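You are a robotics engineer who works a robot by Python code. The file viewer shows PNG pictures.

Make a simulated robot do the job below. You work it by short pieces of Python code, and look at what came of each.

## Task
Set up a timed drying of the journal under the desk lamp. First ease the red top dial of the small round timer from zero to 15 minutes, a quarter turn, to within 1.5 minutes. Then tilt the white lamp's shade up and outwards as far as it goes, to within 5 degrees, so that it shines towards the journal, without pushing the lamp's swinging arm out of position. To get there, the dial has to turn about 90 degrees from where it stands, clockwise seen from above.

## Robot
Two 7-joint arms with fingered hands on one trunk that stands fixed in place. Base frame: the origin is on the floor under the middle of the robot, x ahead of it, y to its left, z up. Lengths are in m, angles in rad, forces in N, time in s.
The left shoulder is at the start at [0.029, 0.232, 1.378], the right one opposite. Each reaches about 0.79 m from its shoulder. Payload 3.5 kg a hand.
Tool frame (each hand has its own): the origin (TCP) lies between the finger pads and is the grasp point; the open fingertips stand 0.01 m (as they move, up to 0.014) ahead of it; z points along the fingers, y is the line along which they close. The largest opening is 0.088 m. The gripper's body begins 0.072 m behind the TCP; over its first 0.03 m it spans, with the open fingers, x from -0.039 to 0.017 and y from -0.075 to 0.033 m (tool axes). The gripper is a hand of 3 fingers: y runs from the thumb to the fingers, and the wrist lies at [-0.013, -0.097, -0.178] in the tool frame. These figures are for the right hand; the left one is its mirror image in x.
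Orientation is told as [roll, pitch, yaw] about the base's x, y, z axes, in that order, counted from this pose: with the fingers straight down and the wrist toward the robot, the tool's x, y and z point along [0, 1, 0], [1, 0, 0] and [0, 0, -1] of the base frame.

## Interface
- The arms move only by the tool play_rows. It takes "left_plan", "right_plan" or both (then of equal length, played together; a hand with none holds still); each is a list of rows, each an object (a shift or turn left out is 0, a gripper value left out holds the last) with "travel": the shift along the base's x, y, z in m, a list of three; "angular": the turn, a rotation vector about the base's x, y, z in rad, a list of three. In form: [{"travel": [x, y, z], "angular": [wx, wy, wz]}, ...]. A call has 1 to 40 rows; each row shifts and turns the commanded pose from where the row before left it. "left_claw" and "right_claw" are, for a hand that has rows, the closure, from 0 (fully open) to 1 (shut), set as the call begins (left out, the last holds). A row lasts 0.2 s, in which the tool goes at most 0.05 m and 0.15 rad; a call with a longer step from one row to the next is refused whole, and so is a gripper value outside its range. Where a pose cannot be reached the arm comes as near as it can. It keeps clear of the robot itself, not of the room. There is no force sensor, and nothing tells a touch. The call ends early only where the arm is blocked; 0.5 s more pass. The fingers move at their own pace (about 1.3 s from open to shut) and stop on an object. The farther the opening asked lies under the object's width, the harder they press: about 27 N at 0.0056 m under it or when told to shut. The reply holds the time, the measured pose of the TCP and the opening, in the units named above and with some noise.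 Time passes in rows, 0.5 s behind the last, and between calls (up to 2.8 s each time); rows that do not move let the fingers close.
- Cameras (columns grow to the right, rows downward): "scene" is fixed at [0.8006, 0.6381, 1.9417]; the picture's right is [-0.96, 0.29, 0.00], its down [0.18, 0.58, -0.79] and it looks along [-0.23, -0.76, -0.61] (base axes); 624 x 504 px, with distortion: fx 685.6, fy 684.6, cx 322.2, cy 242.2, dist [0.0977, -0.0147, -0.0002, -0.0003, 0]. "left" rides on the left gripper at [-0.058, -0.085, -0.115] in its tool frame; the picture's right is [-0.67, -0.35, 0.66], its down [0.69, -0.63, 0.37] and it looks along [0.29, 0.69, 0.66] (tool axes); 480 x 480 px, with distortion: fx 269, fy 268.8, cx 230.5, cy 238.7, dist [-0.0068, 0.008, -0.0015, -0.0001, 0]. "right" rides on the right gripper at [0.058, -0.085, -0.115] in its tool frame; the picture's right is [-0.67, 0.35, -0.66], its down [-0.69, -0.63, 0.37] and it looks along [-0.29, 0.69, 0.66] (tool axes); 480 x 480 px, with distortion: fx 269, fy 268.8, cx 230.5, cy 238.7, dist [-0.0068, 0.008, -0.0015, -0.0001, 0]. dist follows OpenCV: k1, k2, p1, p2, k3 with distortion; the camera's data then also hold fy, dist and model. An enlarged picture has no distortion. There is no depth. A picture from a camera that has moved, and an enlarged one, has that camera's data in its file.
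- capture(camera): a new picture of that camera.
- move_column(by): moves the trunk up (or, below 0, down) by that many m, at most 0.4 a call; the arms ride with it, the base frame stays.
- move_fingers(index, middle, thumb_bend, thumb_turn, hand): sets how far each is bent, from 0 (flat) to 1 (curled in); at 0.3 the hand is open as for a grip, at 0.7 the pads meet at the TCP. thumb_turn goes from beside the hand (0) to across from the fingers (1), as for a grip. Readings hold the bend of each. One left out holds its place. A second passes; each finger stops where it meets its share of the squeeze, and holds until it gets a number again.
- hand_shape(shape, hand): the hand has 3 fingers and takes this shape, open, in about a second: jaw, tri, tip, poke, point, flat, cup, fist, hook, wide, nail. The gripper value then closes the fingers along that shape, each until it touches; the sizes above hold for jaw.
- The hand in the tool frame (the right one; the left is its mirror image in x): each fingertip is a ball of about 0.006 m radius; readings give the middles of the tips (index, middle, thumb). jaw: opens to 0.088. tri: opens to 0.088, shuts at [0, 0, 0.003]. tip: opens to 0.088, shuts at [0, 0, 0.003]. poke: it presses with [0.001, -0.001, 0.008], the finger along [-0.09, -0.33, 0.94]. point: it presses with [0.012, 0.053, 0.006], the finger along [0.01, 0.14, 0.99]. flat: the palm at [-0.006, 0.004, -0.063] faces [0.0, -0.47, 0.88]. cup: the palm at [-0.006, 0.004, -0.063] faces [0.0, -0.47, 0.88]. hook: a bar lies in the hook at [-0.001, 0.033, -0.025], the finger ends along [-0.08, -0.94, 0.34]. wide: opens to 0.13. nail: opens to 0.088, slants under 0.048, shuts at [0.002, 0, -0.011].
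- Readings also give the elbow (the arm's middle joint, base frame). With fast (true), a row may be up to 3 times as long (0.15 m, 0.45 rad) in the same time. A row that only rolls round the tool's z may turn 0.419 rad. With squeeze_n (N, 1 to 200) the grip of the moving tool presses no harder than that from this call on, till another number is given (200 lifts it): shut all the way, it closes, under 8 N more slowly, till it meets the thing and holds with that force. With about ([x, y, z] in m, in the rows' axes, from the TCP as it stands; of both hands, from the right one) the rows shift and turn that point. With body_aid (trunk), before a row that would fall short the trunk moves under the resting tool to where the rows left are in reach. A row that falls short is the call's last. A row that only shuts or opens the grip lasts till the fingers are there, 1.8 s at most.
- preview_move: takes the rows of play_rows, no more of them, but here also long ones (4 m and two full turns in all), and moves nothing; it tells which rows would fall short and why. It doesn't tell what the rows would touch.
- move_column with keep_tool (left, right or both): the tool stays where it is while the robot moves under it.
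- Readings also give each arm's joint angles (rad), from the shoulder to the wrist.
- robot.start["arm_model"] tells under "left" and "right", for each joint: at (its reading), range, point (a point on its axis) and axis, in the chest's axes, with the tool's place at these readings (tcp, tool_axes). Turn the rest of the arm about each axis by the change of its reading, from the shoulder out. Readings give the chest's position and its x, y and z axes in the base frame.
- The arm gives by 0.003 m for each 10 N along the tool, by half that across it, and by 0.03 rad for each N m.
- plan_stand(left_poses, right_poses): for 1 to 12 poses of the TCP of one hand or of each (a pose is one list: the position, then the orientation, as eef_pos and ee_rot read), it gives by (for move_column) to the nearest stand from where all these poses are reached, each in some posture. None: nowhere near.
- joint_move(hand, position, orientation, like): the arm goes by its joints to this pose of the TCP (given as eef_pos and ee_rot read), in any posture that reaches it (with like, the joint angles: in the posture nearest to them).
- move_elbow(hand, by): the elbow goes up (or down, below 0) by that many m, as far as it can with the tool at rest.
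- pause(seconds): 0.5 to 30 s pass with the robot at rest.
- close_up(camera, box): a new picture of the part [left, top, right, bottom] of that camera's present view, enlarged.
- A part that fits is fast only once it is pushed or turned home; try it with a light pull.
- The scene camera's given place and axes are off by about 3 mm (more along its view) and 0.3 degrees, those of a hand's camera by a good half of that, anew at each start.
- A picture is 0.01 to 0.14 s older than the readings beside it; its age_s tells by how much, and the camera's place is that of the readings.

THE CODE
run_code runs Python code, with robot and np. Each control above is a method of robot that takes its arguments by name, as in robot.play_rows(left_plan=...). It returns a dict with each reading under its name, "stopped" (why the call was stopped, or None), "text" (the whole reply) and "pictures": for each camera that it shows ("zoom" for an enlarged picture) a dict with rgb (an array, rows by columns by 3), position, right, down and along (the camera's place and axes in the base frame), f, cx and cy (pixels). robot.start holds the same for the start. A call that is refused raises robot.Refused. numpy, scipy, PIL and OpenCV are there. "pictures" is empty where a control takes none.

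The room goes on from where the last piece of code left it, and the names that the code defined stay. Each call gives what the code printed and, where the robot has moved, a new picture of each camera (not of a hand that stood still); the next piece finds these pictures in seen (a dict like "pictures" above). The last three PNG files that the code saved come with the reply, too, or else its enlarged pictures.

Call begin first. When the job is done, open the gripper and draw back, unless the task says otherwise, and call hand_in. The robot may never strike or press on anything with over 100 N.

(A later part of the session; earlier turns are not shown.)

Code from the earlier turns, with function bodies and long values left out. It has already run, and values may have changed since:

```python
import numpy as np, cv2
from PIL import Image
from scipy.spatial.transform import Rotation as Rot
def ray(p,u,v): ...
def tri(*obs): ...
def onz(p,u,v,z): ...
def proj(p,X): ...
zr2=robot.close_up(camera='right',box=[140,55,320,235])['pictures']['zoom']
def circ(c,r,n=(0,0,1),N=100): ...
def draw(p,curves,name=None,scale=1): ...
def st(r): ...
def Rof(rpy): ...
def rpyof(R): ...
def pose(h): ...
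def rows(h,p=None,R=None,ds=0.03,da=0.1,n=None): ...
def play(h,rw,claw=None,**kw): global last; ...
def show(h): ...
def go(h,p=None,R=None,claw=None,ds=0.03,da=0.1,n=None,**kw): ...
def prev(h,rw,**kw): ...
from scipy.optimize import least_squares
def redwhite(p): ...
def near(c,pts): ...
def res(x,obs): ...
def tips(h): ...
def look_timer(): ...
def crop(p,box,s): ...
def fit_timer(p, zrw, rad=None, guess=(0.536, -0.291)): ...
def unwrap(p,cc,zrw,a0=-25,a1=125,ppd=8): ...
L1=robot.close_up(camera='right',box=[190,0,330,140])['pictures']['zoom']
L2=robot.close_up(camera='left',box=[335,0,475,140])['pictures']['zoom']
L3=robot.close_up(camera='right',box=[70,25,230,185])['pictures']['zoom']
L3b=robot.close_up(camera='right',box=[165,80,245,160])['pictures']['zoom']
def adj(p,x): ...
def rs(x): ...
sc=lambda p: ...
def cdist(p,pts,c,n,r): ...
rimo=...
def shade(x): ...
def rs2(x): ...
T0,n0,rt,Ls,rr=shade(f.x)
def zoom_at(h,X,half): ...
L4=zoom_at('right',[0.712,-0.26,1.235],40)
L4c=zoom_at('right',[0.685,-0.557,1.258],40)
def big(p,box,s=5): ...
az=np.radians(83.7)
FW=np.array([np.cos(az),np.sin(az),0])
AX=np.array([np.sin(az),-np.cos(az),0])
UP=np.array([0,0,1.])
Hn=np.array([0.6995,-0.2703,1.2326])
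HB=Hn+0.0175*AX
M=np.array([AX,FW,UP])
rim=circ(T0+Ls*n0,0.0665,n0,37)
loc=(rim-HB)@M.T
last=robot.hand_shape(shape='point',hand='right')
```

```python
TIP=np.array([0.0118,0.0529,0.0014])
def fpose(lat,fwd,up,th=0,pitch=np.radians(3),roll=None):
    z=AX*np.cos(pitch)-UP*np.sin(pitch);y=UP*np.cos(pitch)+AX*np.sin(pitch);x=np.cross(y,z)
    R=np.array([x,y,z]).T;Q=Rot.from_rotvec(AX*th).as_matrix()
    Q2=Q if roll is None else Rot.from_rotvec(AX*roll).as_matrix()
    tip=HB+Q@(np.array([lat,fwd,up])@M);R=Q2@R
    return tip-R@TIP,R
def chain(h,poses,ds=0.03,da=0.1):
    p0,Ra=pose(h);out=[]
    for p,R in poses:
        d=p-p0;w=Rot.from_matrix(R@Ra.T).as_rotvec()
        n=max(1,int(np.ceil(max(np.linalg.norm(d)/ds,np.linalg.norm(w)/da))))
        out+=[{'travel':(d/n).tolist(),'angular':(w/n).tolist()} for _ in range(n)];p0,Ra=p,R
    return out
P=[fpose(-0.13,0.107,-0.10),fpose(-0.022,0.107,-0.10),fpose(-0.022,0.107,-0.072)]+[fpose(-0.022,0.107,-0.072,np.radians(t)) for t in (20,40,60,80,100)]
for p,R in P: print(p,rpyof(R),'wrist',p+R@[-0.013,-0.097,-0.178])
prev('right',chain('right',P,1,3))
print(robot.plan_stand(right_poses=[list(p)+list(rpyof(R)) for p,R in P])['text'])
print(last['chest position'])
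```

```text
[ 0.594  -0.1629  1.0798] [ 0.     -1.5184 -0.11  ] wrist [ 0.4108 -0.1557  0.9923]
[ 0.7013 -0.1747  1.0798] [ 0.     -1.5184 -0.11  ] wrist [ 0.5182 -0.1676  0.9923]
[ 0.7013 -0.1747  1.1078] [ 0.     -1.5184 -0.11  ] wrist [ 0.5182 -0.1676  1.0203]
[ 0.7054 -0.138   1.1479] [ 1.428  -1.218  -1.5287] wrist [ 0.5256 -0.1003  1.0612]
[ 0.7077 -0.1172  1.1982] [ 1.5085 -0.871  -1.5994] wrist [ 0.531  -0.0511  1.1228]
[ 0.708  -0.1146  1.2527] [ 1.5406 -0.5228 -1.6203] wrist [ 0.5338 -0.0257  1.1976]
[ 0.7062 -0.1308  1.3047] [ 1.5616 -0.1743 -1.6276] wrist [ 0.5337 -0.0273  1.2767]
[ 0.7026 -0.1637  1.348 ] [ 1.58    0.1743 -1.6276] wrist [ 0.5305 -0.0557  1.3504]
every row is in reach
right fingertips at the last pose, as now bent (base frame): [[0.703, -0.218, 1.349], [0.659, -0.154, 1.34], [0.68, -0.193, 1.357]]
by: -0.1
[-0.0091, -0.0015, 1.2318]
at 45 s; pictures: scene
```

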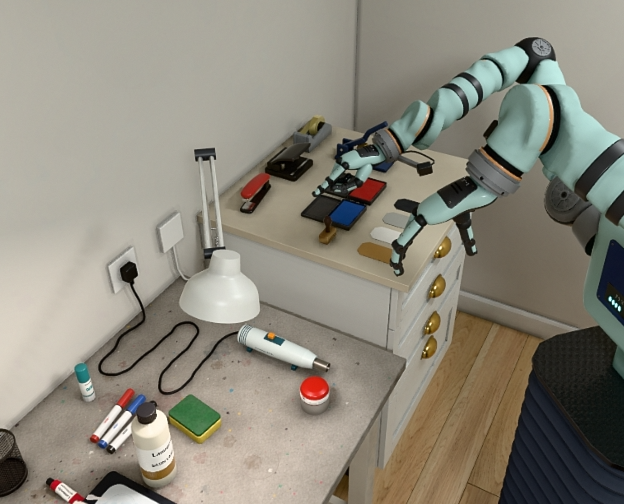

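```python
go('left',[0.45,0.08,1.45],Rof([0,-0.3,-0.35]))
play('right',chain('right',[fpose(-0.17,0.09,-0.10)],0.03,0.1))
play('right',chain('right',[fpose(-0.10,0.107,-0.10)],0.02,0.1))
print((tips('right')-HB)@M.T)
```

```text
t 46.8 stopped None left pos [0.4501, 0.0817, 1.4519] rot [0.001, -0.295, -0.345] w 0.0877 
   q [2.292, 1.122, -1.234, 1.662, 2.138, -1.623, 1.319] elbow [0.2201, 0.3798, 1.4593]
t 50.0 stopped None right pos [0.5541, -0.1753, 1.0787] rot [-0.04, -1.512, -0.075] w 0.0 
   q [0.627, 0.726, -1.007, 1.796, -0.916, -1.532, 2.332] elbow [0.2074, -0.4035, 1.0427]
t 51.2 stopped None right pos [0.6245, -0.1667, 1.0799] rot [-0.019, -1.52, -0.088] w 0.0 
   q [0.777, 0.623, -1.011, 1.496, -0.937, -1.435, 2.435] elbow [0.2472, -0.3669, 1.0509]
[[-0.0983  0.1058 -0.1023]
 [-0.1517  0.0867 -0.1562]
 [-0.1247  0.1095 -0.1246]]
at 51 s; pictures: scene, right, left
```

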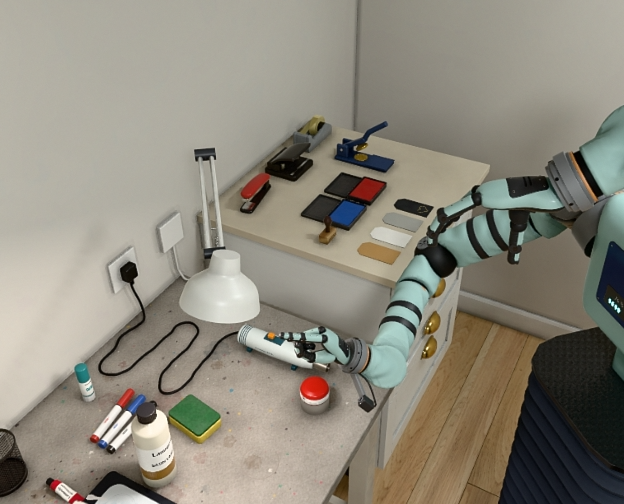

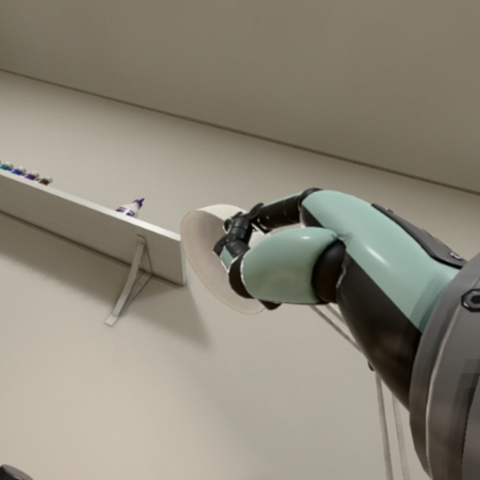

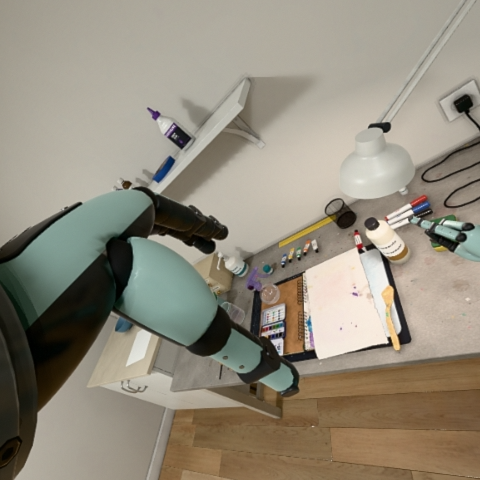

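```python
SB=[140,135,300,345];LB=[305,70,465,230]
def lamp_pics():
    return robot.close_up(camera='scene',box=SB)['pictures']['zoom'],robot.close_up(camera='left',box=LB)['pictures']['zoom']
refS,refL=lamp_pics()
U=robot.close_up(camera='right',box=[165,185,305,325])['pictures']['zoom']
def model(th=0,dh=np.zeros(3)):
    Q=Rot.from_rotvec(AX*th).as_matrix();T=HB+dh+Q@(T0-HB);n=Q@n0
    return [circ(T,rt,n),circ(T+Ls*n,0.0665,n),(Hn+dh)[None]]
Image.fromarray(np.hstack([draw(refL,model()+[tips('right')[0][None]]),draw(U,model()+[tips('right')[0][None]])])).save('a.png')
draw(sc(refS),model()+[tips('right')[0][None]],'b.png')
```

```text
at 51 s; pictures: a.png, b.png
```

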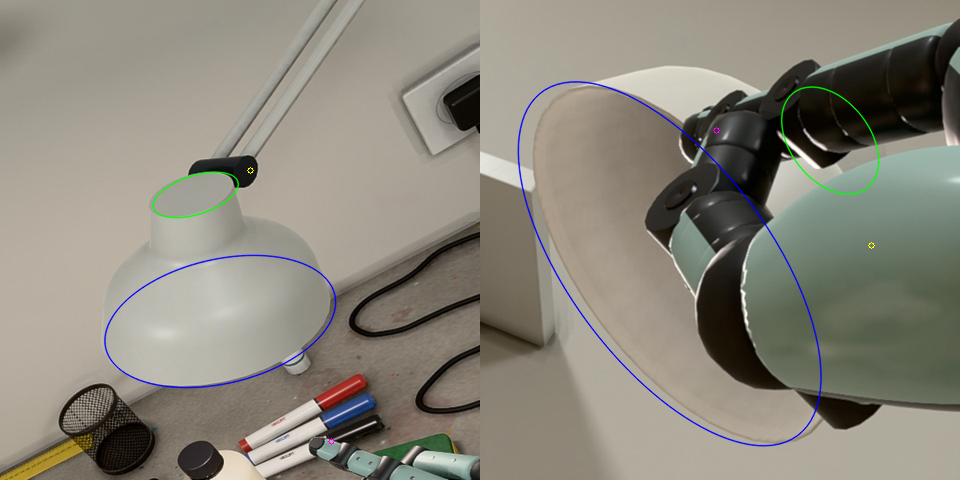

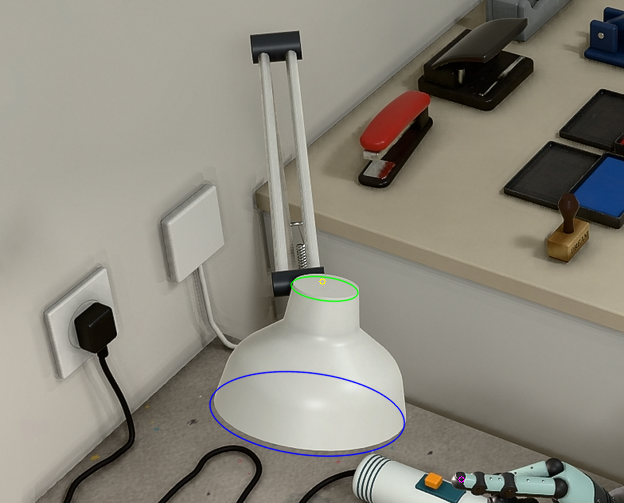

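```python
play('right',chain('right',[fpose(-0.022,0.107,-0.098)],0.015,0.1))
play('right',chain('right',[fpose(-0.022,0.107,-0.078)],0.005,0.1))
print((tips('right')-HB)@M.T,last['right_bend'])
def gray(p): return cv2.GaussianBlur(cv2.cvtColor(p['rgb'],cv2.COLOR_RGB2GRAY).astype(np.float32),(0,0),0.8)
def track(ref,cur,box,m=45):
    a=gray(ref)[box[1]:box[3],box[0]:box[2]];g=gray(cur)
    x0,y0=max(box[0]-m,0),max(box[1]-m,0)
    r=cv2.matchTemplate(g[y0:box[3]+m,x0:box[2]+m],a,cv2.TM_CCOEFF_NORMED)
    j,i=np.unravel_index(r.argmax(),r.shape)
    def sub(a,b,c): return 0.5*(a-c)/(a-2*b+c)
    di=sub(*r[j,i-1:i+2]) if 0<i<r.shape[1]-1 else 0;dj=sub(*r[j-1:j+2,i]) if 0<j<r.shape[0]-1 else 0
    return round(float(x0+i+di-box[0]),1),round(float(y0+j+dj-box[1]),1),round(float(r.max()),2)
def check(th):
    s,l=lamp_pics()
    print('scene elbow',track(refS,s,(244,26,308,75)),'scene barrel',track(refS,s,(266,255,292,300)),'left barrel',track(refL,l,(215,135,265,180)))
    a=draw(sc(s),model(th));b=draw(l,model(th))
    Image.fromarray(np.hstack([a[:480,150:500],b])).save('a.png')
    return s,l
s,l=check(0)
```

```text
t 52.9 stopped None right pos [0.7025, -0.1738, 1.0831] rot [-0.017, -1.519, -0.092] w 0.0 
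   q [0.948, 0.511, -1.031, 1.091, -0.997, -1.319, 2.623] elbow [0.2882, -0.3197, 1.0757]
t 54.0 stopped None right pos [0.7016, -0.1747, 1.1005] rot [-0.015, -1.517, -0.094] w 0.0 
   q [0.953, 0.545, -1.014, 1.155, -0.969, -1.297, 2.564] elbow [0.2874, -0.3298, 1.0817]
[[-0.0206  0.1063 -0.0817]
 [-0.0742  0.0873 -0.1355]
 [-0.047   0.1101 -0.1039]] [0.29, 1.0, 0.98, 0.87]
scene elbow (0.0, -0.0, 1.0) scene barrel (-0.0, -0.0, 1.0) left barrel (-0.8, 0.8, 1.0)
at 54 s; pictures: scene, right, a.png
```

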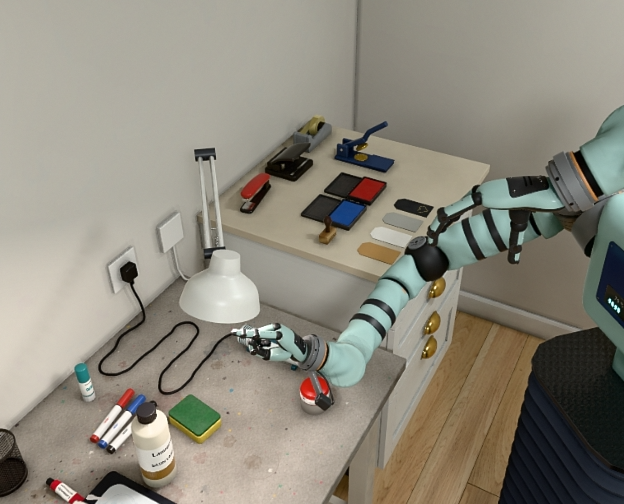

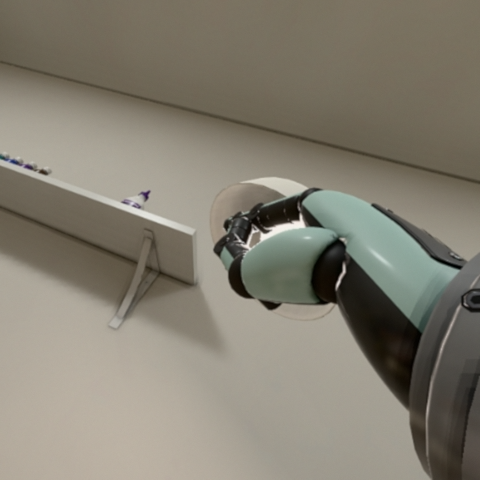

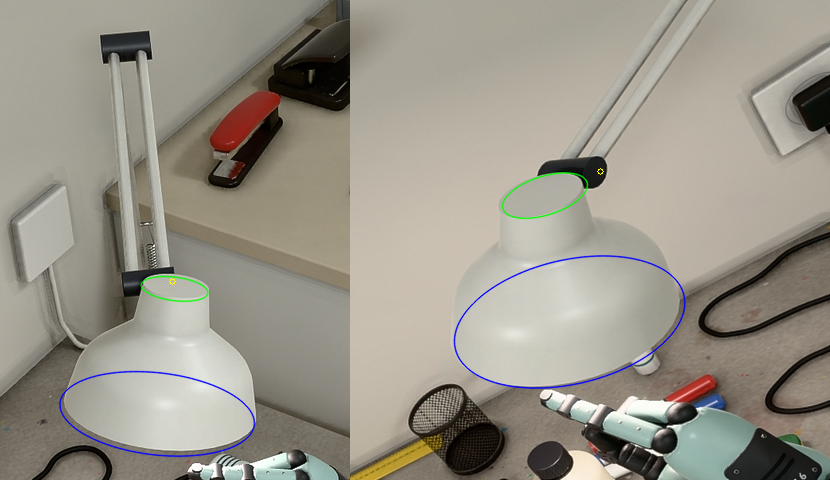

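```python
X,e=tri((sc(s),347,468),(l,197,398));print('tip seen',(X-HB)@M.T,e)
def delta(A,B):
    return {'travel':(B[0]-A[0]).tolist(),'angular':Rot.from_matrix(B[1]@A[1].T).as_rotvec().tolist()}
def F(deg,f=0.105,u=-0.073,lat=-0.022): return fpose(lat,f,u,np.radians(deg))
curp=pose('right')
def arc(to,step=2.0,**k):
    global curp,curdeg
    n=max(1,int(np.ceil(abs(to-curdeg)/step)));rw=[]
    for d in np.linspace(curdeg,to,n+1)[1:]:
        B=F(d,**k);rw.append(delta(curp,B));curp=B
    curdeg=to;play('right',rw)
    t=(tips('right')[0]-HB)@M.T
    print('tip',t,'r',np.hypot(t[1],t[2]).round(4),'ang-nom',(np.degrees(np.arctan2(t[2],t[1])-np.arctan2(-0.073,0.105))).round(1),'bend',last['right_bend'])
curdeg=-4
arc(10,1.5)
s,l=check(np.radians(8))
```

```text
tip seen [-0.0218  0.1118 -0.0752] [0.0014880543408989603, 0.0014880543408987005]
t 56.4 stopped None right pos [0.7031, -0.1576, 1.1243] rot [1.265, -1.388, -1.369] w 0.0 
   q [0.977, 0.471, -0.942, 1.161, -0.89, -1.349, 2.595] elbow [0.297, -0.3135, 1.082]
tip [-0.0209  0.1145 -0.0568] r 0.1278 ang-nom 8.4 bend [0.29, 1.0, 0.98, 0.87]
scene elbow (0.0, -0.0, 1.0) scene barrel (-0.0, -0.0, 1.0) left barrel (-0.3, 0.4, 1.0)
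at 56 s; pictures: scene, right, a.png
```

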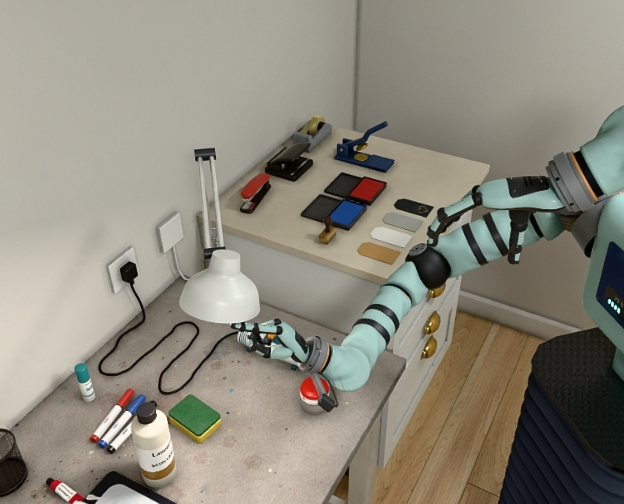

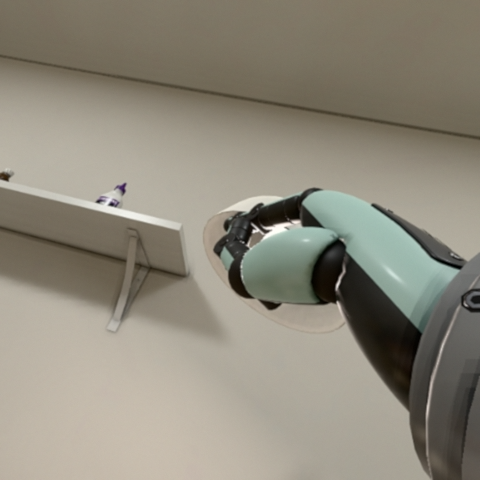

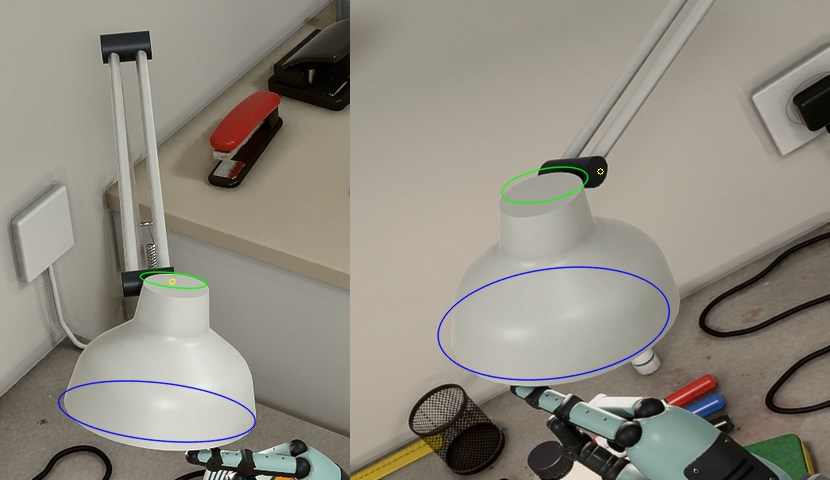

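```python
print('shade top shift',track(refL,l,(145,185,215,250)),track(refS,s,(295,280,365,330)))
t=tips('right')[0]
c1=zoom_at('left',t,35);c2=zoom_at('right',t,50)
u,v=proj(sc(seen['scene']),t)[0]
c3=robot.close_up(camera='scene',box=[int(u-50),int(v-45),int(u+50),int(v+35)])['pictures']['zoom']
Image.fromarray(np.hstack([draw(c1,model(0)+[t[None]]),draw(c2,model(0)+[t[None]])])).save('a.png')
draw(sc(c3),model(0)+[t[None]],'b.png')
```

```text
shade top shift (-0.0, 0.3, 1.0) (0.0, 0.0, 1.0)
at 56 s; pictures: a.png, b.png
```

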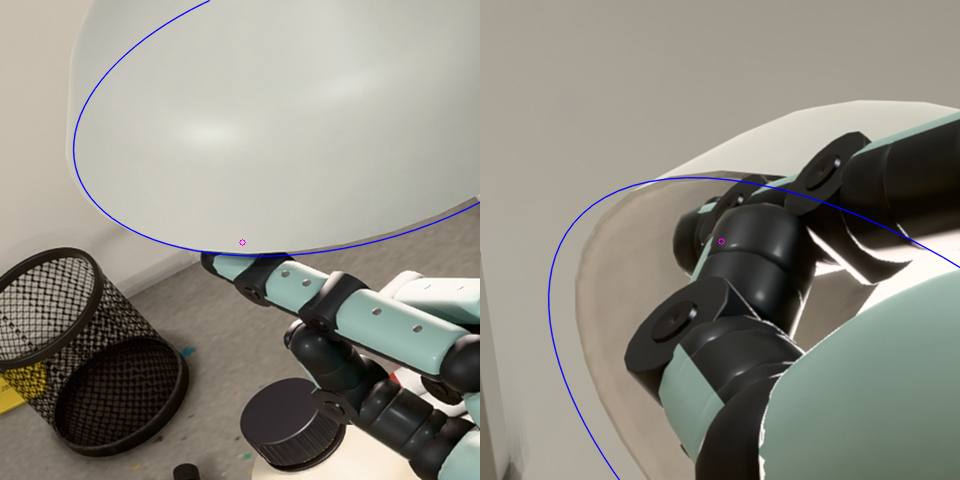

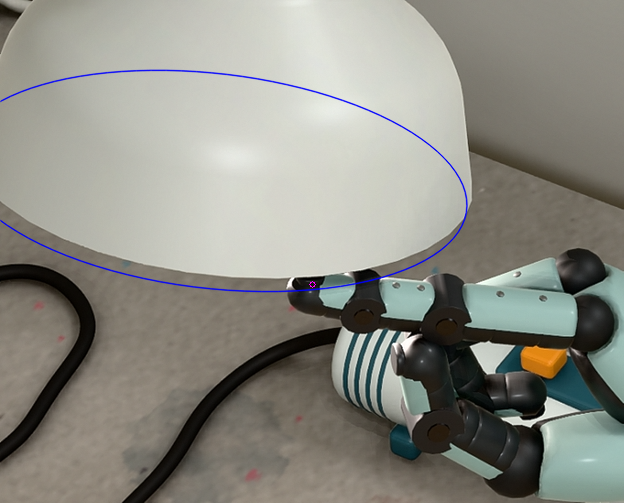

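```python
rimo2=rimo+[(U,[(55,130),(90,84),(53,170),(80,270),(160,375),(240,432),(300,442),(338,425),(160,97)]),
(c2,[(220,171),(170,184),(120,220),(97,280),(110,370),(160,470)]),
(sc(c3),[(0,205),(60,240),(150,266),(260,278),(350,272),(420,250),(465,215)]),
(c1,[(68,160),(90,200),(150,238),(230,253),(330,247),(420,225),(478,195)])]
def cd2(p,pts,c,n,r):
    out=[]
    for u,v in pts:
        o,d=ray(p,u,v);P=circ(c,r,n,720);w=P-o
        dist=np.linalg.norm(np.cross(w,d),axis=1);k=dist.argmin()
        tg=P[(k+1)%719]-P[k-1 if k>0 else 718];nn=np.cross(tg,d);nn/=np.linalg.norm(nn)
        out.append(w[k]@nn)
    return np.array(out)
def rs3(x):
    n=np.array([x[3],x[4],-1]);n/=np.linalg.norm(n)
    return np.concatenate([cd2(p,q,x[:3],n,x[5]) for p,q in rimo2])
f3=least_squares(rs3,[*(T0+Ls*n0),0.25,0.27,0.066],diff_step=1e-3);print(f3.x,np.sqrt((f3.fun**2).mean()))
RC=f3.x[:3];n1=np.array([f3.x[3],f3.x[4],-1]);n1/=np.linalg.norm(n1);RR=f3.x[5]
print((RC-HB)@M.T,n1@M.T,RR)
for l_ in ((circ(RC,RR,n1,37)-HB)@M.T)[9:22]: print(l_,np.hypot(l_[1],l_[2]).round(4),np.degrees(np.arctan2(l_[2],l_[1])).round(1))
def model(th=0,dh=np.zeros(3)):
    Q=Rot.from_rotvec(AX*th).as_matrix()
    return [circ(HB+dh+Q@(T0-HB),rt,Q@n1),circ(HB+dh+Q@(RC-HB),RR,Q@n1),(Hn+dh)[None]]
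Image.fromarray(np.hstack([draw(c1,model(0)+[t[None]]),draw(c2,model(0)+[t[None]]),draw(L3,model(0))])).save('a.png')
```

```text
[ 0.7241 -0.2122  1.1701  0.2895  0.2899  0.0665] 0.001347310183248263
[ 0.0006  0.0604 -0.0625] [ 0.2368  0.296  -0.9253] 0.06652883251833167
[-0.0637  0.0581 -0.0796] 0.0986 -53.9
[-0.0639  0.0692 -0.0762] 0.1029 -47.7
[-0.0622  0.08   -0.0723] 0.1078 -42.1
[-0.0586  0.0902 -0.0681] 0.113 -37.1
[-0.0533  0.0995 -0.0638] 0.1182 -32.7
[-0.0462  0.1076 -0.0594] 0.1229 -28.9
[-0.0378  0.1143 -0.0551] 0.1268 -25.7
[-0.0282  0.1193 -0.051 ] 0.1297 -23.1
[-0.0177  0.1226 -0.0473] 0.1314 -21.1
[-0.0066  0.1239 -0.044 ] 0.1315 -19.5
[ 0.0046  0.1234 -0.0413] 0.1301 -18.5
[ 0.0158  0.1209 -0.0392] 0.1271 -18.0
[ 0.0265  0.1166 -0.0379] 0.1226 -18.0
at 56 s; pictures: a.png
```

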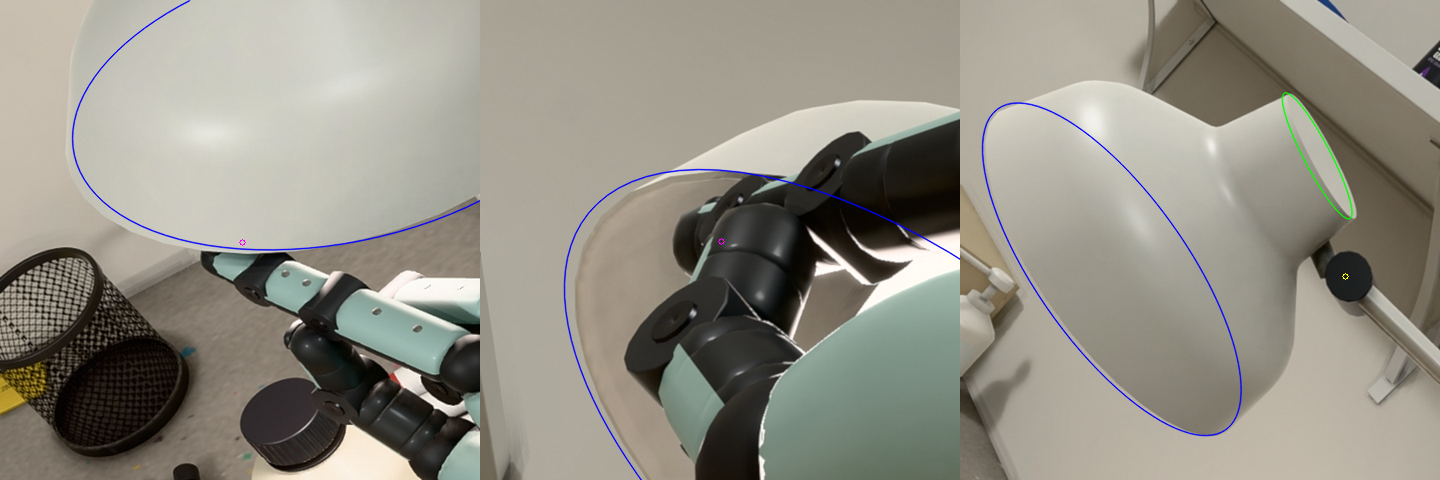

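```python
arc(-3,3)
def F(deg,r=0.117,a0=-39.0,lat=-0.024):
    a=np.radians(a0);return fpose(lat,r*np.cos(a),r*np.sin(a),np.radians(deg))
B=F(-5);d=delta(curp,B);play('right',[{k:(np.array(v)/3).tolist() for k,v in d.items()}]*3);curp=B;curdeg=-5
def arc(to,step=2.0,**k):
    global curp,curdeg
    n=max(1,int(np.ceil(abs(to-curdeg)/step)));rw=[]
    for d in np.linspace(curdeg,to,n+1)[1:]:
        B=F(d,**k);rw.append(delta(curp,B));curp=B
    curdeg=to;play('right',rw)
    t=(tips('right')[0]-HB)@M.T
    print('tip',t,'r',np.hypot(t[1],t[2]).round(4),'ang-nom',(np.degrees(np.arctan2(t[2],t[1]))+39).round(1),'bend',last['right_bend'])
arc(12,1.5)
s,l=check(np.radians(8))
```

```text
t 57.8 stopped None right pos [0.6999, -0.1862, 1.1] rot [-0.727, -1.498, 0.618] w 0.0 
   q [0.953, 0.59, -1.035, 1.187, -0.965, -1.283, 2.534] elbow [0.285, -0.3427, 1.0885]
tip [-0.021   0.0971 -0.0828] r 0.1276 ang-nom -5.7 bend [0.29, 1.0, 0.98, 0.87]
t 58.8 stopped None right pos [0.6947, -0.2044, 1.099] rot [-1.027, -1.475, 0.913] w 0.0 
   q [0.932, 0.646, -1.04, 1.223, -0.983, -1.269, 2.536] elbow [0.2786, -0.3607, 1.086]
t 61.6 stopped None right pos [0.7001, -0.166, 1.126] rot [1.358, -1.352, -1.458] w 0.0 
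   q [0.956, 0.482, -0.918, 1.185, -0.895, -1.36, 2.621] elbow [0.2919, -0.3143, 1.0786]
tip [-0.0236  0.1039 -0.0575] r 0.1188 ang-nom 10.0 bend [0.3, 1.0, 0.98, 0.87]
scene elbow (0.0, -0.0, 1.0) scene barrel (-0.0, -0.0, 1.0) left barrel (-0.0, -0.0, 1.0)
at 62 s; pictures: scene, right, a.png
```

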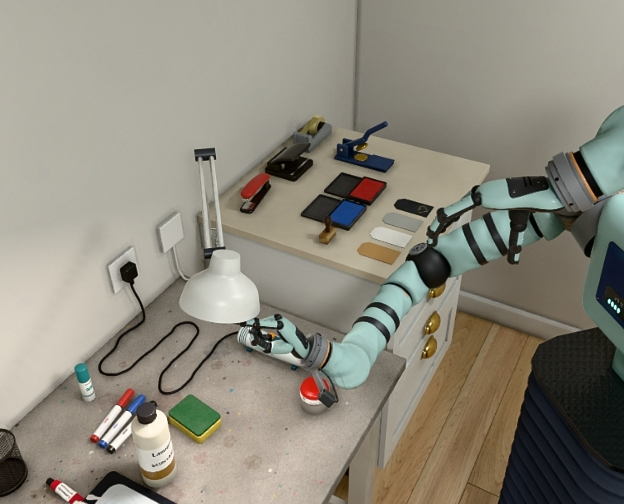

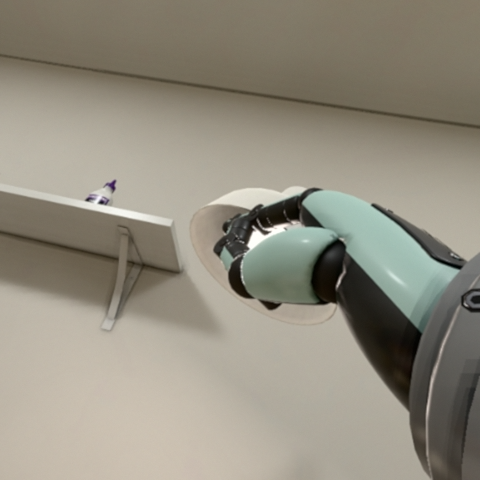

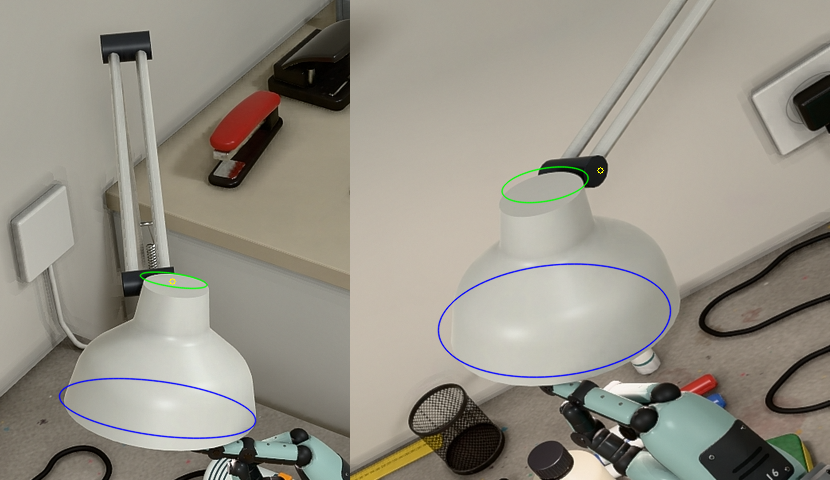

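```python
arc(16,1.0)
s,l=check(np.radians(0))
print('shade top shift',track(refL,l,(145,185,215,250)),track(refS,s,(295,280,365,330)),last['right_fingertips'])
t=tips('right')[0]
c2b=zoom_at('right',t,50)
Image.fromarray(draw(c2b,model(0)+[t[None]])).save('b.png')
```

```text
t 62.9 stopped None right pos [0.6991, -0.1585, 1.1316] rot [1.412, -1.292, -1.516] w 0.0805 
   q [0.96, 0.443, -0.885, 1.176, -0.883, -1.379, 2.637] elbow [0.2946, -0.3037, 1.0751]
tip [-0.0302  0.1066 -0.0449] r 0.1156 ang-nom 16.2 bend [0.27, 1.0, 0.98, 0.87]
scene elbow (3.1, -0.3, 0.99) scene barrel (9.4, -1.1, 0.94) left barrel (13.0, -4.0, 0.88)
shade top shift (10.4, -18.8, 0.94) (11.5, -10.3, 0.93) [[0.0109, 0.0552, -0.0025], [-0.0079, -0.006, -0.0481], [0.0148, 0.027, -0.0226]]
at 63 s; pictures: scene, right, a.png, b.png
```

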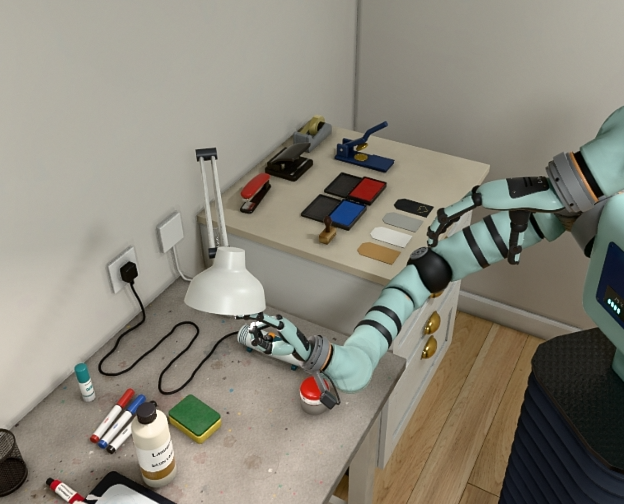

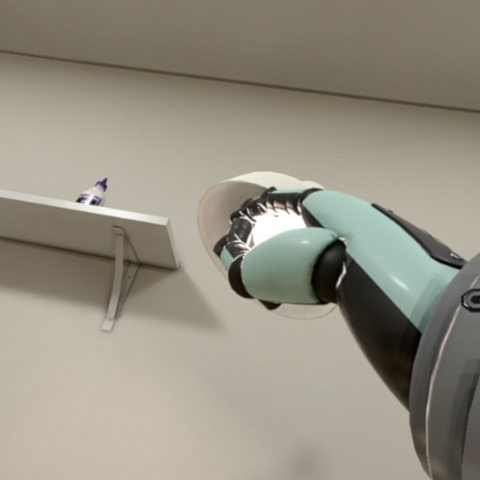

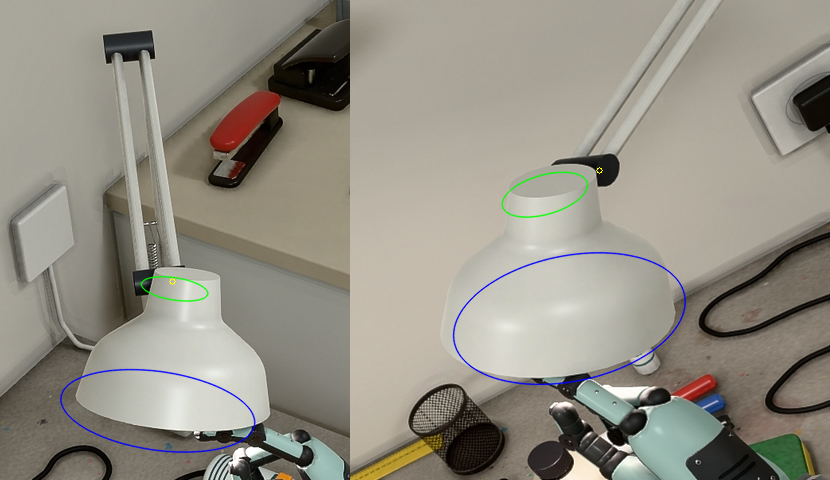

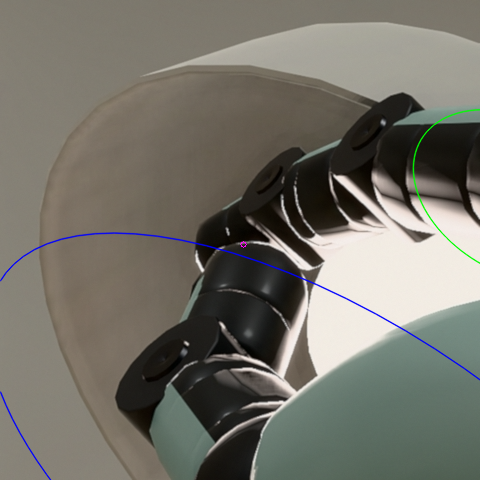

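```python
print(last['text'])
BP=HB-0.47*FW
def xf(X,th,sw):
    Q=Rot.from_rotvec(AX*th).as_matrix();Sw=Rot.from_rotvec(UP*sw).as_matrix()
    return BP+(HB+(X-HB)@Q.T-BP)@Sw.T
def model(th=0,sw=0):
    return [xf(circ(T0,rt,n1),th,sw),xf(circ(RC,RR,n1),th,sw),xf(Hn[None],0,sw)]
def edgepts(p,th,sw,off,rng=6):
    g=cv2.GaussianBlur(p['rgb'].astype(np.float32),(0,0),1.0);out=[]
    for name,cc_,rad,N in (('rim',RC,RR,90),('top',T0,rt,40)):
        P0=circ(cc_,rad,n1,N+1)[:-1];P=xf(P0,th,sw);cen=xf(cc_[None],th,sw)[0];n=xf((cc_+n1)[None],th,sw)[0]-cen
        q=proj(p,P)+off;tg=np.roll(q,-1,0)-np.roll(q,1,0);nn=np.stack([tg[:,1],-tg[:,0]],1);nn/=np.linalg.norm(nn,axis=1)[:,None]
        for i in range(N):
            vd=p['position']-P[i];vd/=np.linalg.norm(vd);rd=(P[i]-cen)/rad
            facing=(vd@n>0.05) if name=='rim' else (vd@n<-0.05)
            if not facing and rd@vd<0.15: continue
            ss=np.arange(-rng,rng+0.01,0.5);xy=(q[i]+ss[:,None]*nn[i]).astype(np.float32)
            if xy.min()<1 or xy[:,0].max()>g.shape[1]-2 or xy[:,1].max()>g.shape[0]-2: continue
            v=cv2.remap(g,xy[None,:,0],xy[None,:,1],cv2.INTER_LINEAR)[0];d=np.linalg.norm(v[2:]-v[:-2],axis=1);k=d.argmax()
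            if d[k]>5 and 0<k<len(d)-1: out.append((P0[i],xy[k+1],nn[i]))
    return out
def fit_off(p):
    off=np.zeros(2)
    for _ in range(3):
        E=edgepts(p,0,0,off);P0=np.array([e[0] for e in E]);xy=np.array([e[1] for e in E]);nn=np.array([e[2] for e in E]);q=proj(p,P0)
        off=least_squares(lambda o:((q+o-xy)*nn).sum(1),off,loss='soft_l1').x
    return off
offS=fit_off(sc(refS));offL=fit_off(refL);print(offS,offL)
def fit_lamp(s,l,th0,sw0):
    best=None
    for t0 in th0+np.radians([-6,-3,0,3]):
        x=np.array([t0,sw0])
        for rng in (8,5,4):
            D=[]
            for p,off in ((sc(s),offS),(l,offL)):
                E=edgepts(p,*x,off,rng)
                if E: D.append((p,off,np.array([e[0] for e in E]),np.array([e[1] for e in E]),np.array([e[2] for e in E])))
            f=least_squares(lambda x:np.concatenate([((proj(p,xf(P0,*x))+off-xy)*nn).sum(1) for p,off,P0,xy,nn in D]),x,loss='cauchy',x_scale=0.01);x=f.x
        sco=(np.abs(f.fun)<1.5).sum()
        if best is None or sco>best[0]: best=(sco,len(f.fun),x)
    return best
print(fit_lamp(refS,refL,0,0))
b=fit_lamp(s,l,np.radians(8),0.014);print(b,np.degrees(b[2]))
def pic(s,l,x,nm='a.png'):
    Image.fromarray(np.hstack([draw(sc(s),model(*x))[:480,150:500],draw(l,model(*x))])).save(nm)
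pic(s,l,b[2])
```

```text
t: 62.9
left_eef_pos: [0.4496, 0.0834, 1.4512]
left_ee_rot: [-0.003, -0.297, -0.353]
left_grip_width: 0.0877
left_shape: jaw
left_bend: [0.3, 0.3, 0.3, 0.97]
left_fingertips: [[-0.0047, 0.0492, 0.0029], [0.0092, 0.0499, 0.0033], [-0.0004, -0.0511, 0.001]]
left_joint angles: [2.299, 1.126, -1.229, 1.658, 2.149, -1.628, 1.312]
left_elbow: [0.217, 0.3772, 1.4573]
right_eef_pos: [0.6991, -0.1585, 1.1316]
right_ee_rot: [1.412, -1.292, -1.516]
right_grip_width: 0.0805
right_shape: point
right_bend: [0.27, 1.0, 0.98, 0.87]
right_fingertips: [[0.0109, 0.0552, -0.0025], [-0.0079, -0.006, -0.0481], [0.0148, 0.027, -0.0226]]
right_joint angles: [0.96, 0.443, -0.885, 1.176, -0.883, -1.379, 2.637]
right_elbow: [0.2946, -0.3037, 1.0751]
right joints allow a turn about the tool's z of: [1.222, -2.793]
trunk travel left (down, up): [-0.305, 0.15]
chest position: [-0.0067, -0.0003, 1.2291]
chest axes: [[0.9979, -0.0001, -0.0643], [0.0001, 1.0, -0.0007], [0.0643, 0.0007, 0.9979]]
[ 0.8413 -2.18  ] [-5.3425  0.1222]
(np.int64(123), 150, array([0.0039, 0.0003]))
(np.int64(101), 143, array([0.1687, 0.0177])) [9.6638 1.013 ]
at 63 s; pictures: a.png
```

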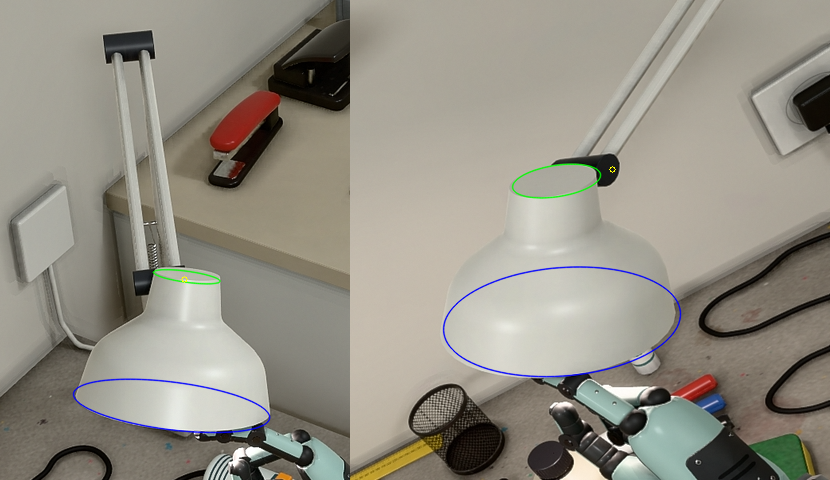

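```python
state=b[2];curlat=-0.024;curr=0.117
log=[]
def step(ddeg,dlat=0,dr=0,stp=1.0):
    global curp,curdeg,curlat,curr,state,s,l
    n=max(2,int(np.ceil(abs(ddeg)/stp)));rw=[]
    for k in np.linspace(0,1,n+1)[1:]:
        B=F(curdeg+k*ddeg,r=curr+k*dr,lat=curlat+k*dlat);rw.append(delta(curp,B));curp=B
    curdeg+=ddeg;curlat+=dlat;curr+=dr
    global last
    last=robot.play_rows(right_plan=rw)
    s,l=lamp_pics();bb=fit_lamp(s,l,state[0]+np.radians(max(ddeg,0)),state[1]);state=bb[2]
    t=(tips('right')[0]-HB)@M.T
    p,R=pose('right');err=(p-curp[0])@M.T
    print(f"cmd {curdeg:.1f} lat {curlat:.3f} | tilt {np.degrees(state[0]):.1f} swing {np.degrees(state[1]):.2f} inl {bb[0]}/{bb[1]} | elbow",track(refS,s,(244,26,308,75)),'barrelL',track(refL,l,(228,135,265,180)),'| err',err,'tip',last['right_fingertips'][0],'w',last['right_grip_width'],last['stopped'])
    log.append((curdeg,*np.degrees(state)));pic(s,l,state)
step(4,0.004)
```

```text
cmd 20.0 lat -0.020 | tilt 11.3 swing 0.51 inl 100/138 | elbow (1.5, -0.1, 0.99) barrelL (6.7, -2.1, 0.93) | err [-0.0011 -0.0002 -0.0025] tip [0.011, 0.0511, 0.0004] w 0.0805 None
at 64 s; pictures: scene, right, a.png
```

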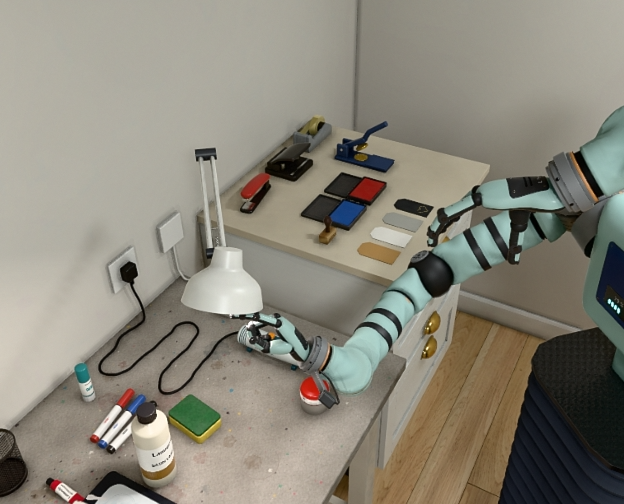

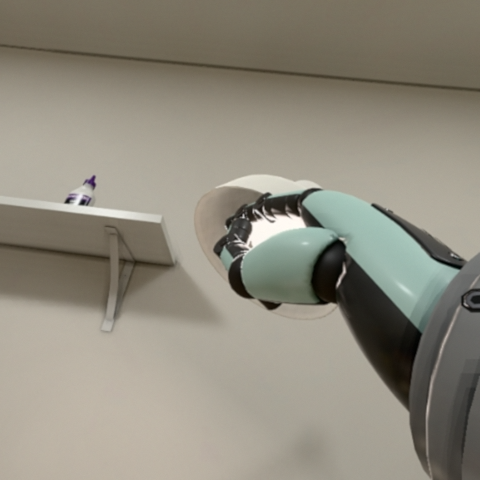

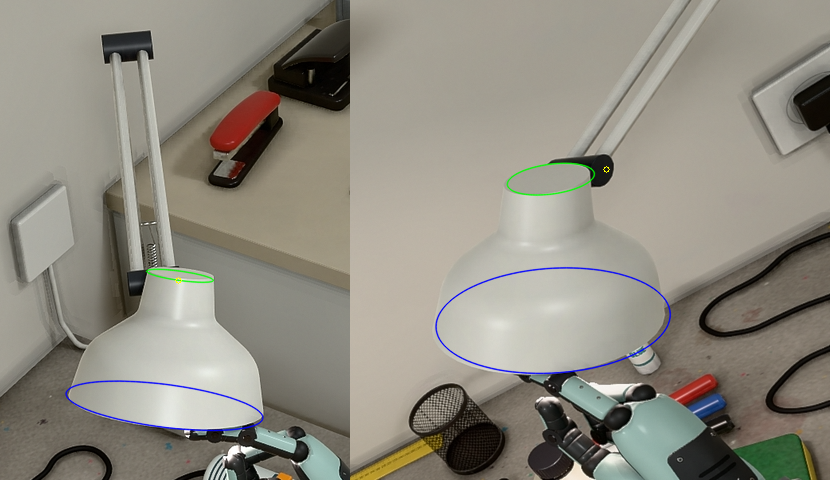

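```python
step(3,0.003)
step(3,0.0)
```

```text
cmd 23.0 lat -0.017 | tilt 13.4 swing 0.49 inl 96/138 | elbow (1.2, -0.1, 1.0) barrelL (5.6, -2.2, 0.92) | err [-0.0014  0.0001 -0.002 ] tip [0.0116, 0.0536, 0.0006] w 0.0 None
cmd 26.0 lat -0.017 | tilt 16.5 swing 0.35 inl 79/124 | elbow (1.2, -0.1, 1.0) barrelL (5.4, -1.6, 0.9) | err [-0.0017  0.0016 -0.0006] tip [0.0116, 0.0536, 0.0006] w 0.0 None
at 66 s; pictures: scene, right, a.png
```

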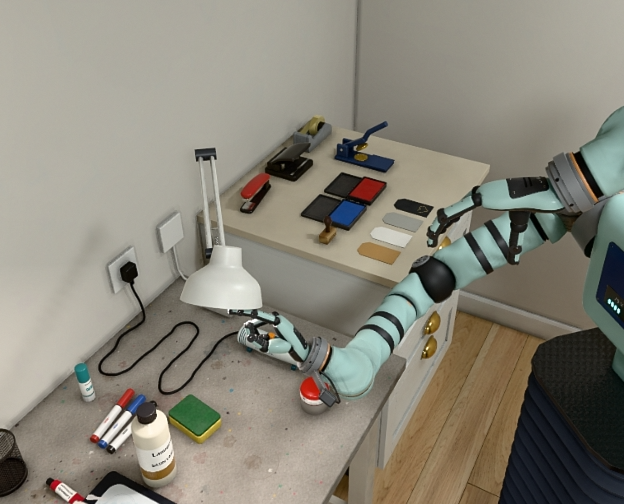

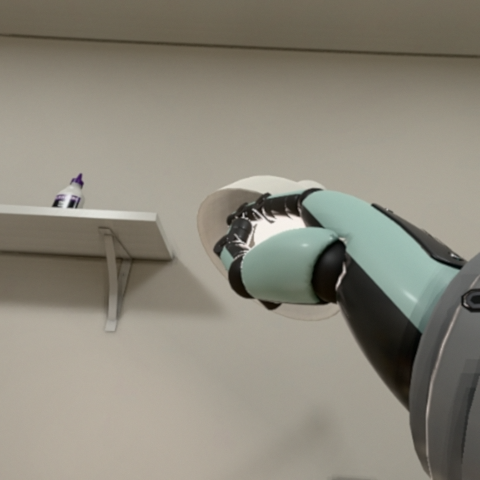

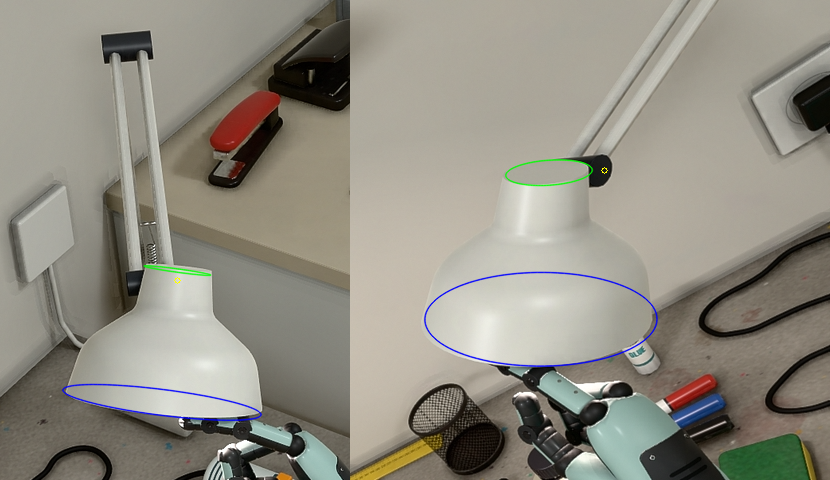

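```python
def run(n,d=3):
    for i in range(n):
        a=np.degrees(state).copy();step(d)
        b_=np.degrees(state);e=track(refS,s,(244,26,308,75))
        if b_[0]-a[0]<0.5*d or abs(b_[1])>1.0 or abs(e[1])>1.5 or abs(e[0])>3.5 or last['stopped']:
            print('halt');break
run(5)
```

```text
cmd 29.0 lat -0.017 | tilt 21.8 swing 0.04 inl 49/72 | elbow (1.4, -0.2, 0.99) barrelL (8.0, -3.2, 0.86) | err [-0.0008  0.0021 -0.0009] tip [0.0122, 0.0527, 0.0] w 0.0805 None
cmd 32.0 lat -0.017 | tilt 24.1 swing -0.07 inl 47/75 | elbow (0.8, -0.1, 1.0) barrelL (5.1, -2.4, 0.85) | err [ 0.0002  0.0017 -0.0004] tip [0.0111, 0.0519, 0.0005] w 0.0805 None
cmd 35.0 lat -0.017 | tilt 28.2 swing -0.17 inl 61/103 | elbow (1.1, -0.1, 1.0) barrelL (7.2, -2.9, 0.82) | err [0.0006 0.0007 0.0006] tip [0.0129, 0.0531, -0.0006] w 0.0805 None
cmd 38.0 lat -0.017 | tilt 29.7 swing 0.10 inl 58/109 | elbow (1.1, -0.1, 1.0) barrelL (6.3, -2.3, 0.82) | err [-0.0007  0.0008 -0.0006] tip [0.0117, 0.0524, 0.0002] w 0.0 None
cmd 41.0 lat -0.017 | tilt 29.3 swing 0.71 inl 57/125 | elbow (1.4, -0.2, 0.99) barrelL (7.8, -2.4, 0.81) | err [-0.0015  0.0025 -0.0017] tip [0.0118, 0.0521, 0.0003] w 0.0805 None
halt
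at 72 s; pictures: scene, right, a.png
```

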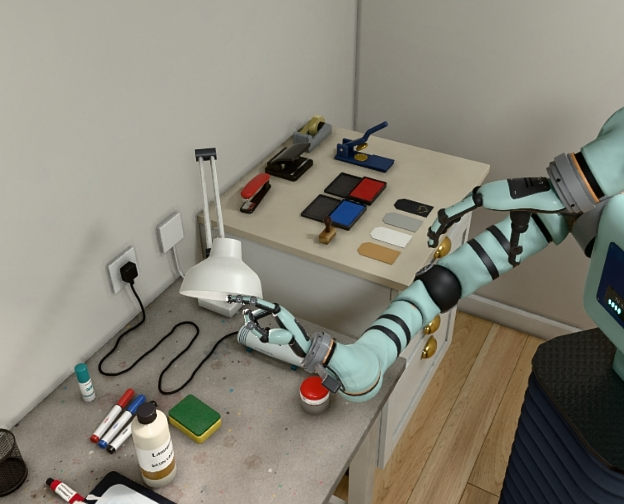

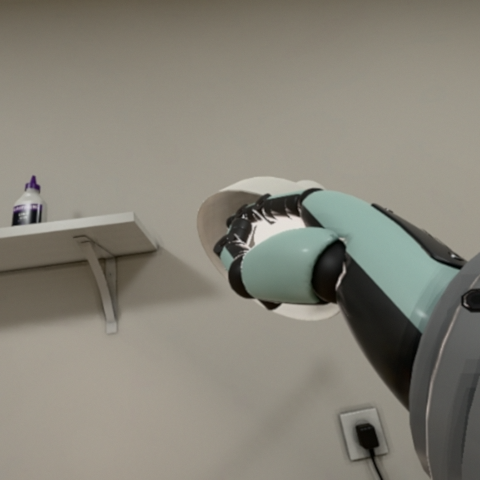

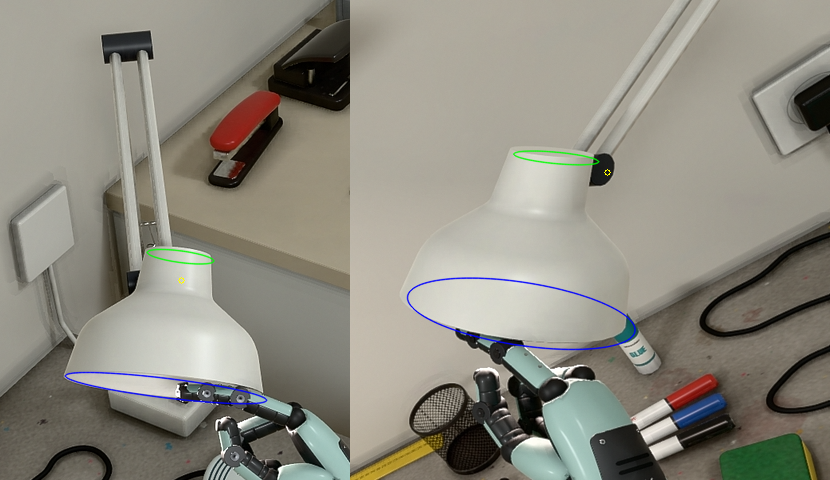

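```python
RB=[170,150,370,350]
refR=robot.close_up(camera='right',box=RB)['pictures']['zoom']
hist=[(curdeg,s,l,refR)]
def step(ddeg,dlat=0,dr=0,stp=1.0):
    global curp,curdeg,curlat,curr,s,l,last,rz
    n=max(2,int(np.ceil(abs(ddeg)/stp)));rw=[]
    for k in np.linspace(0,1,n+1)[1:]:
        B=F(curdeg+k*ddeg,r=curr+k*dr,lat=curlat+k*dlat);rw.append(delta(curp,B));curp=B
    curdeg+=ddeg;curlat+=dlat;curr+=dr
    last=robot.play_rows(right_plan=rw)
    s,l=lamp_pics();rz=robot.close_up(camera='right',box=RB)['pictures']['zoom']
    ps,pl,pr=hist[-1][1:];hist.append((curdeg,s,l,rz))
    p,R=pose('right');err=(p-curp[0])@M.T
    # shade silhouette as a mask in the scene view: top of shade, left corner
    o=dict(elbow=track(refS,s,(244,26,308,75)),rods=track(refS,s,(255,130,320,200),20),barL=track(refL,l,(243,135,270,180),20),
           front=track(refR,rz,(55,70,150,190),40),back=track(refR,rz,(270,370,410,425),40))
    print(f"cmd {curdeg:.1f}",o,'err',err,'tip',last['right_fingertips'][0],last['stopped'])
    d=lambda a,b:np.dstack([cv2.cvtColor(a['rgb'],cv2.COLOR_RGB2GRAY)]+[cv2.cvtColor(b['rgb'],cv2.COLOR_RGB2GRAY)]*2)
    Image.fromarray(np.hstack([d(ps,s)[:480,150:500],d(pl,l),d(refR,rz)])).save('a.png')
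    return o
o=step(3,0.001)
```

```text
cmd 44.0 {'elbow': (1.4, -0.2, 0.99), 'rods': (2.8, -1.9, 0.98), 'barL': (7.1, -2.6, 0.99), 'front': (2.4, -5.1, 0.98), 'back': (-0.2, -0.2, 0.92)} err [-0.0006  0.0013  0.0001] tip [0.0119, 0.0523, -0.001] None
at 73 s; pictures: scene, right, a.png
```

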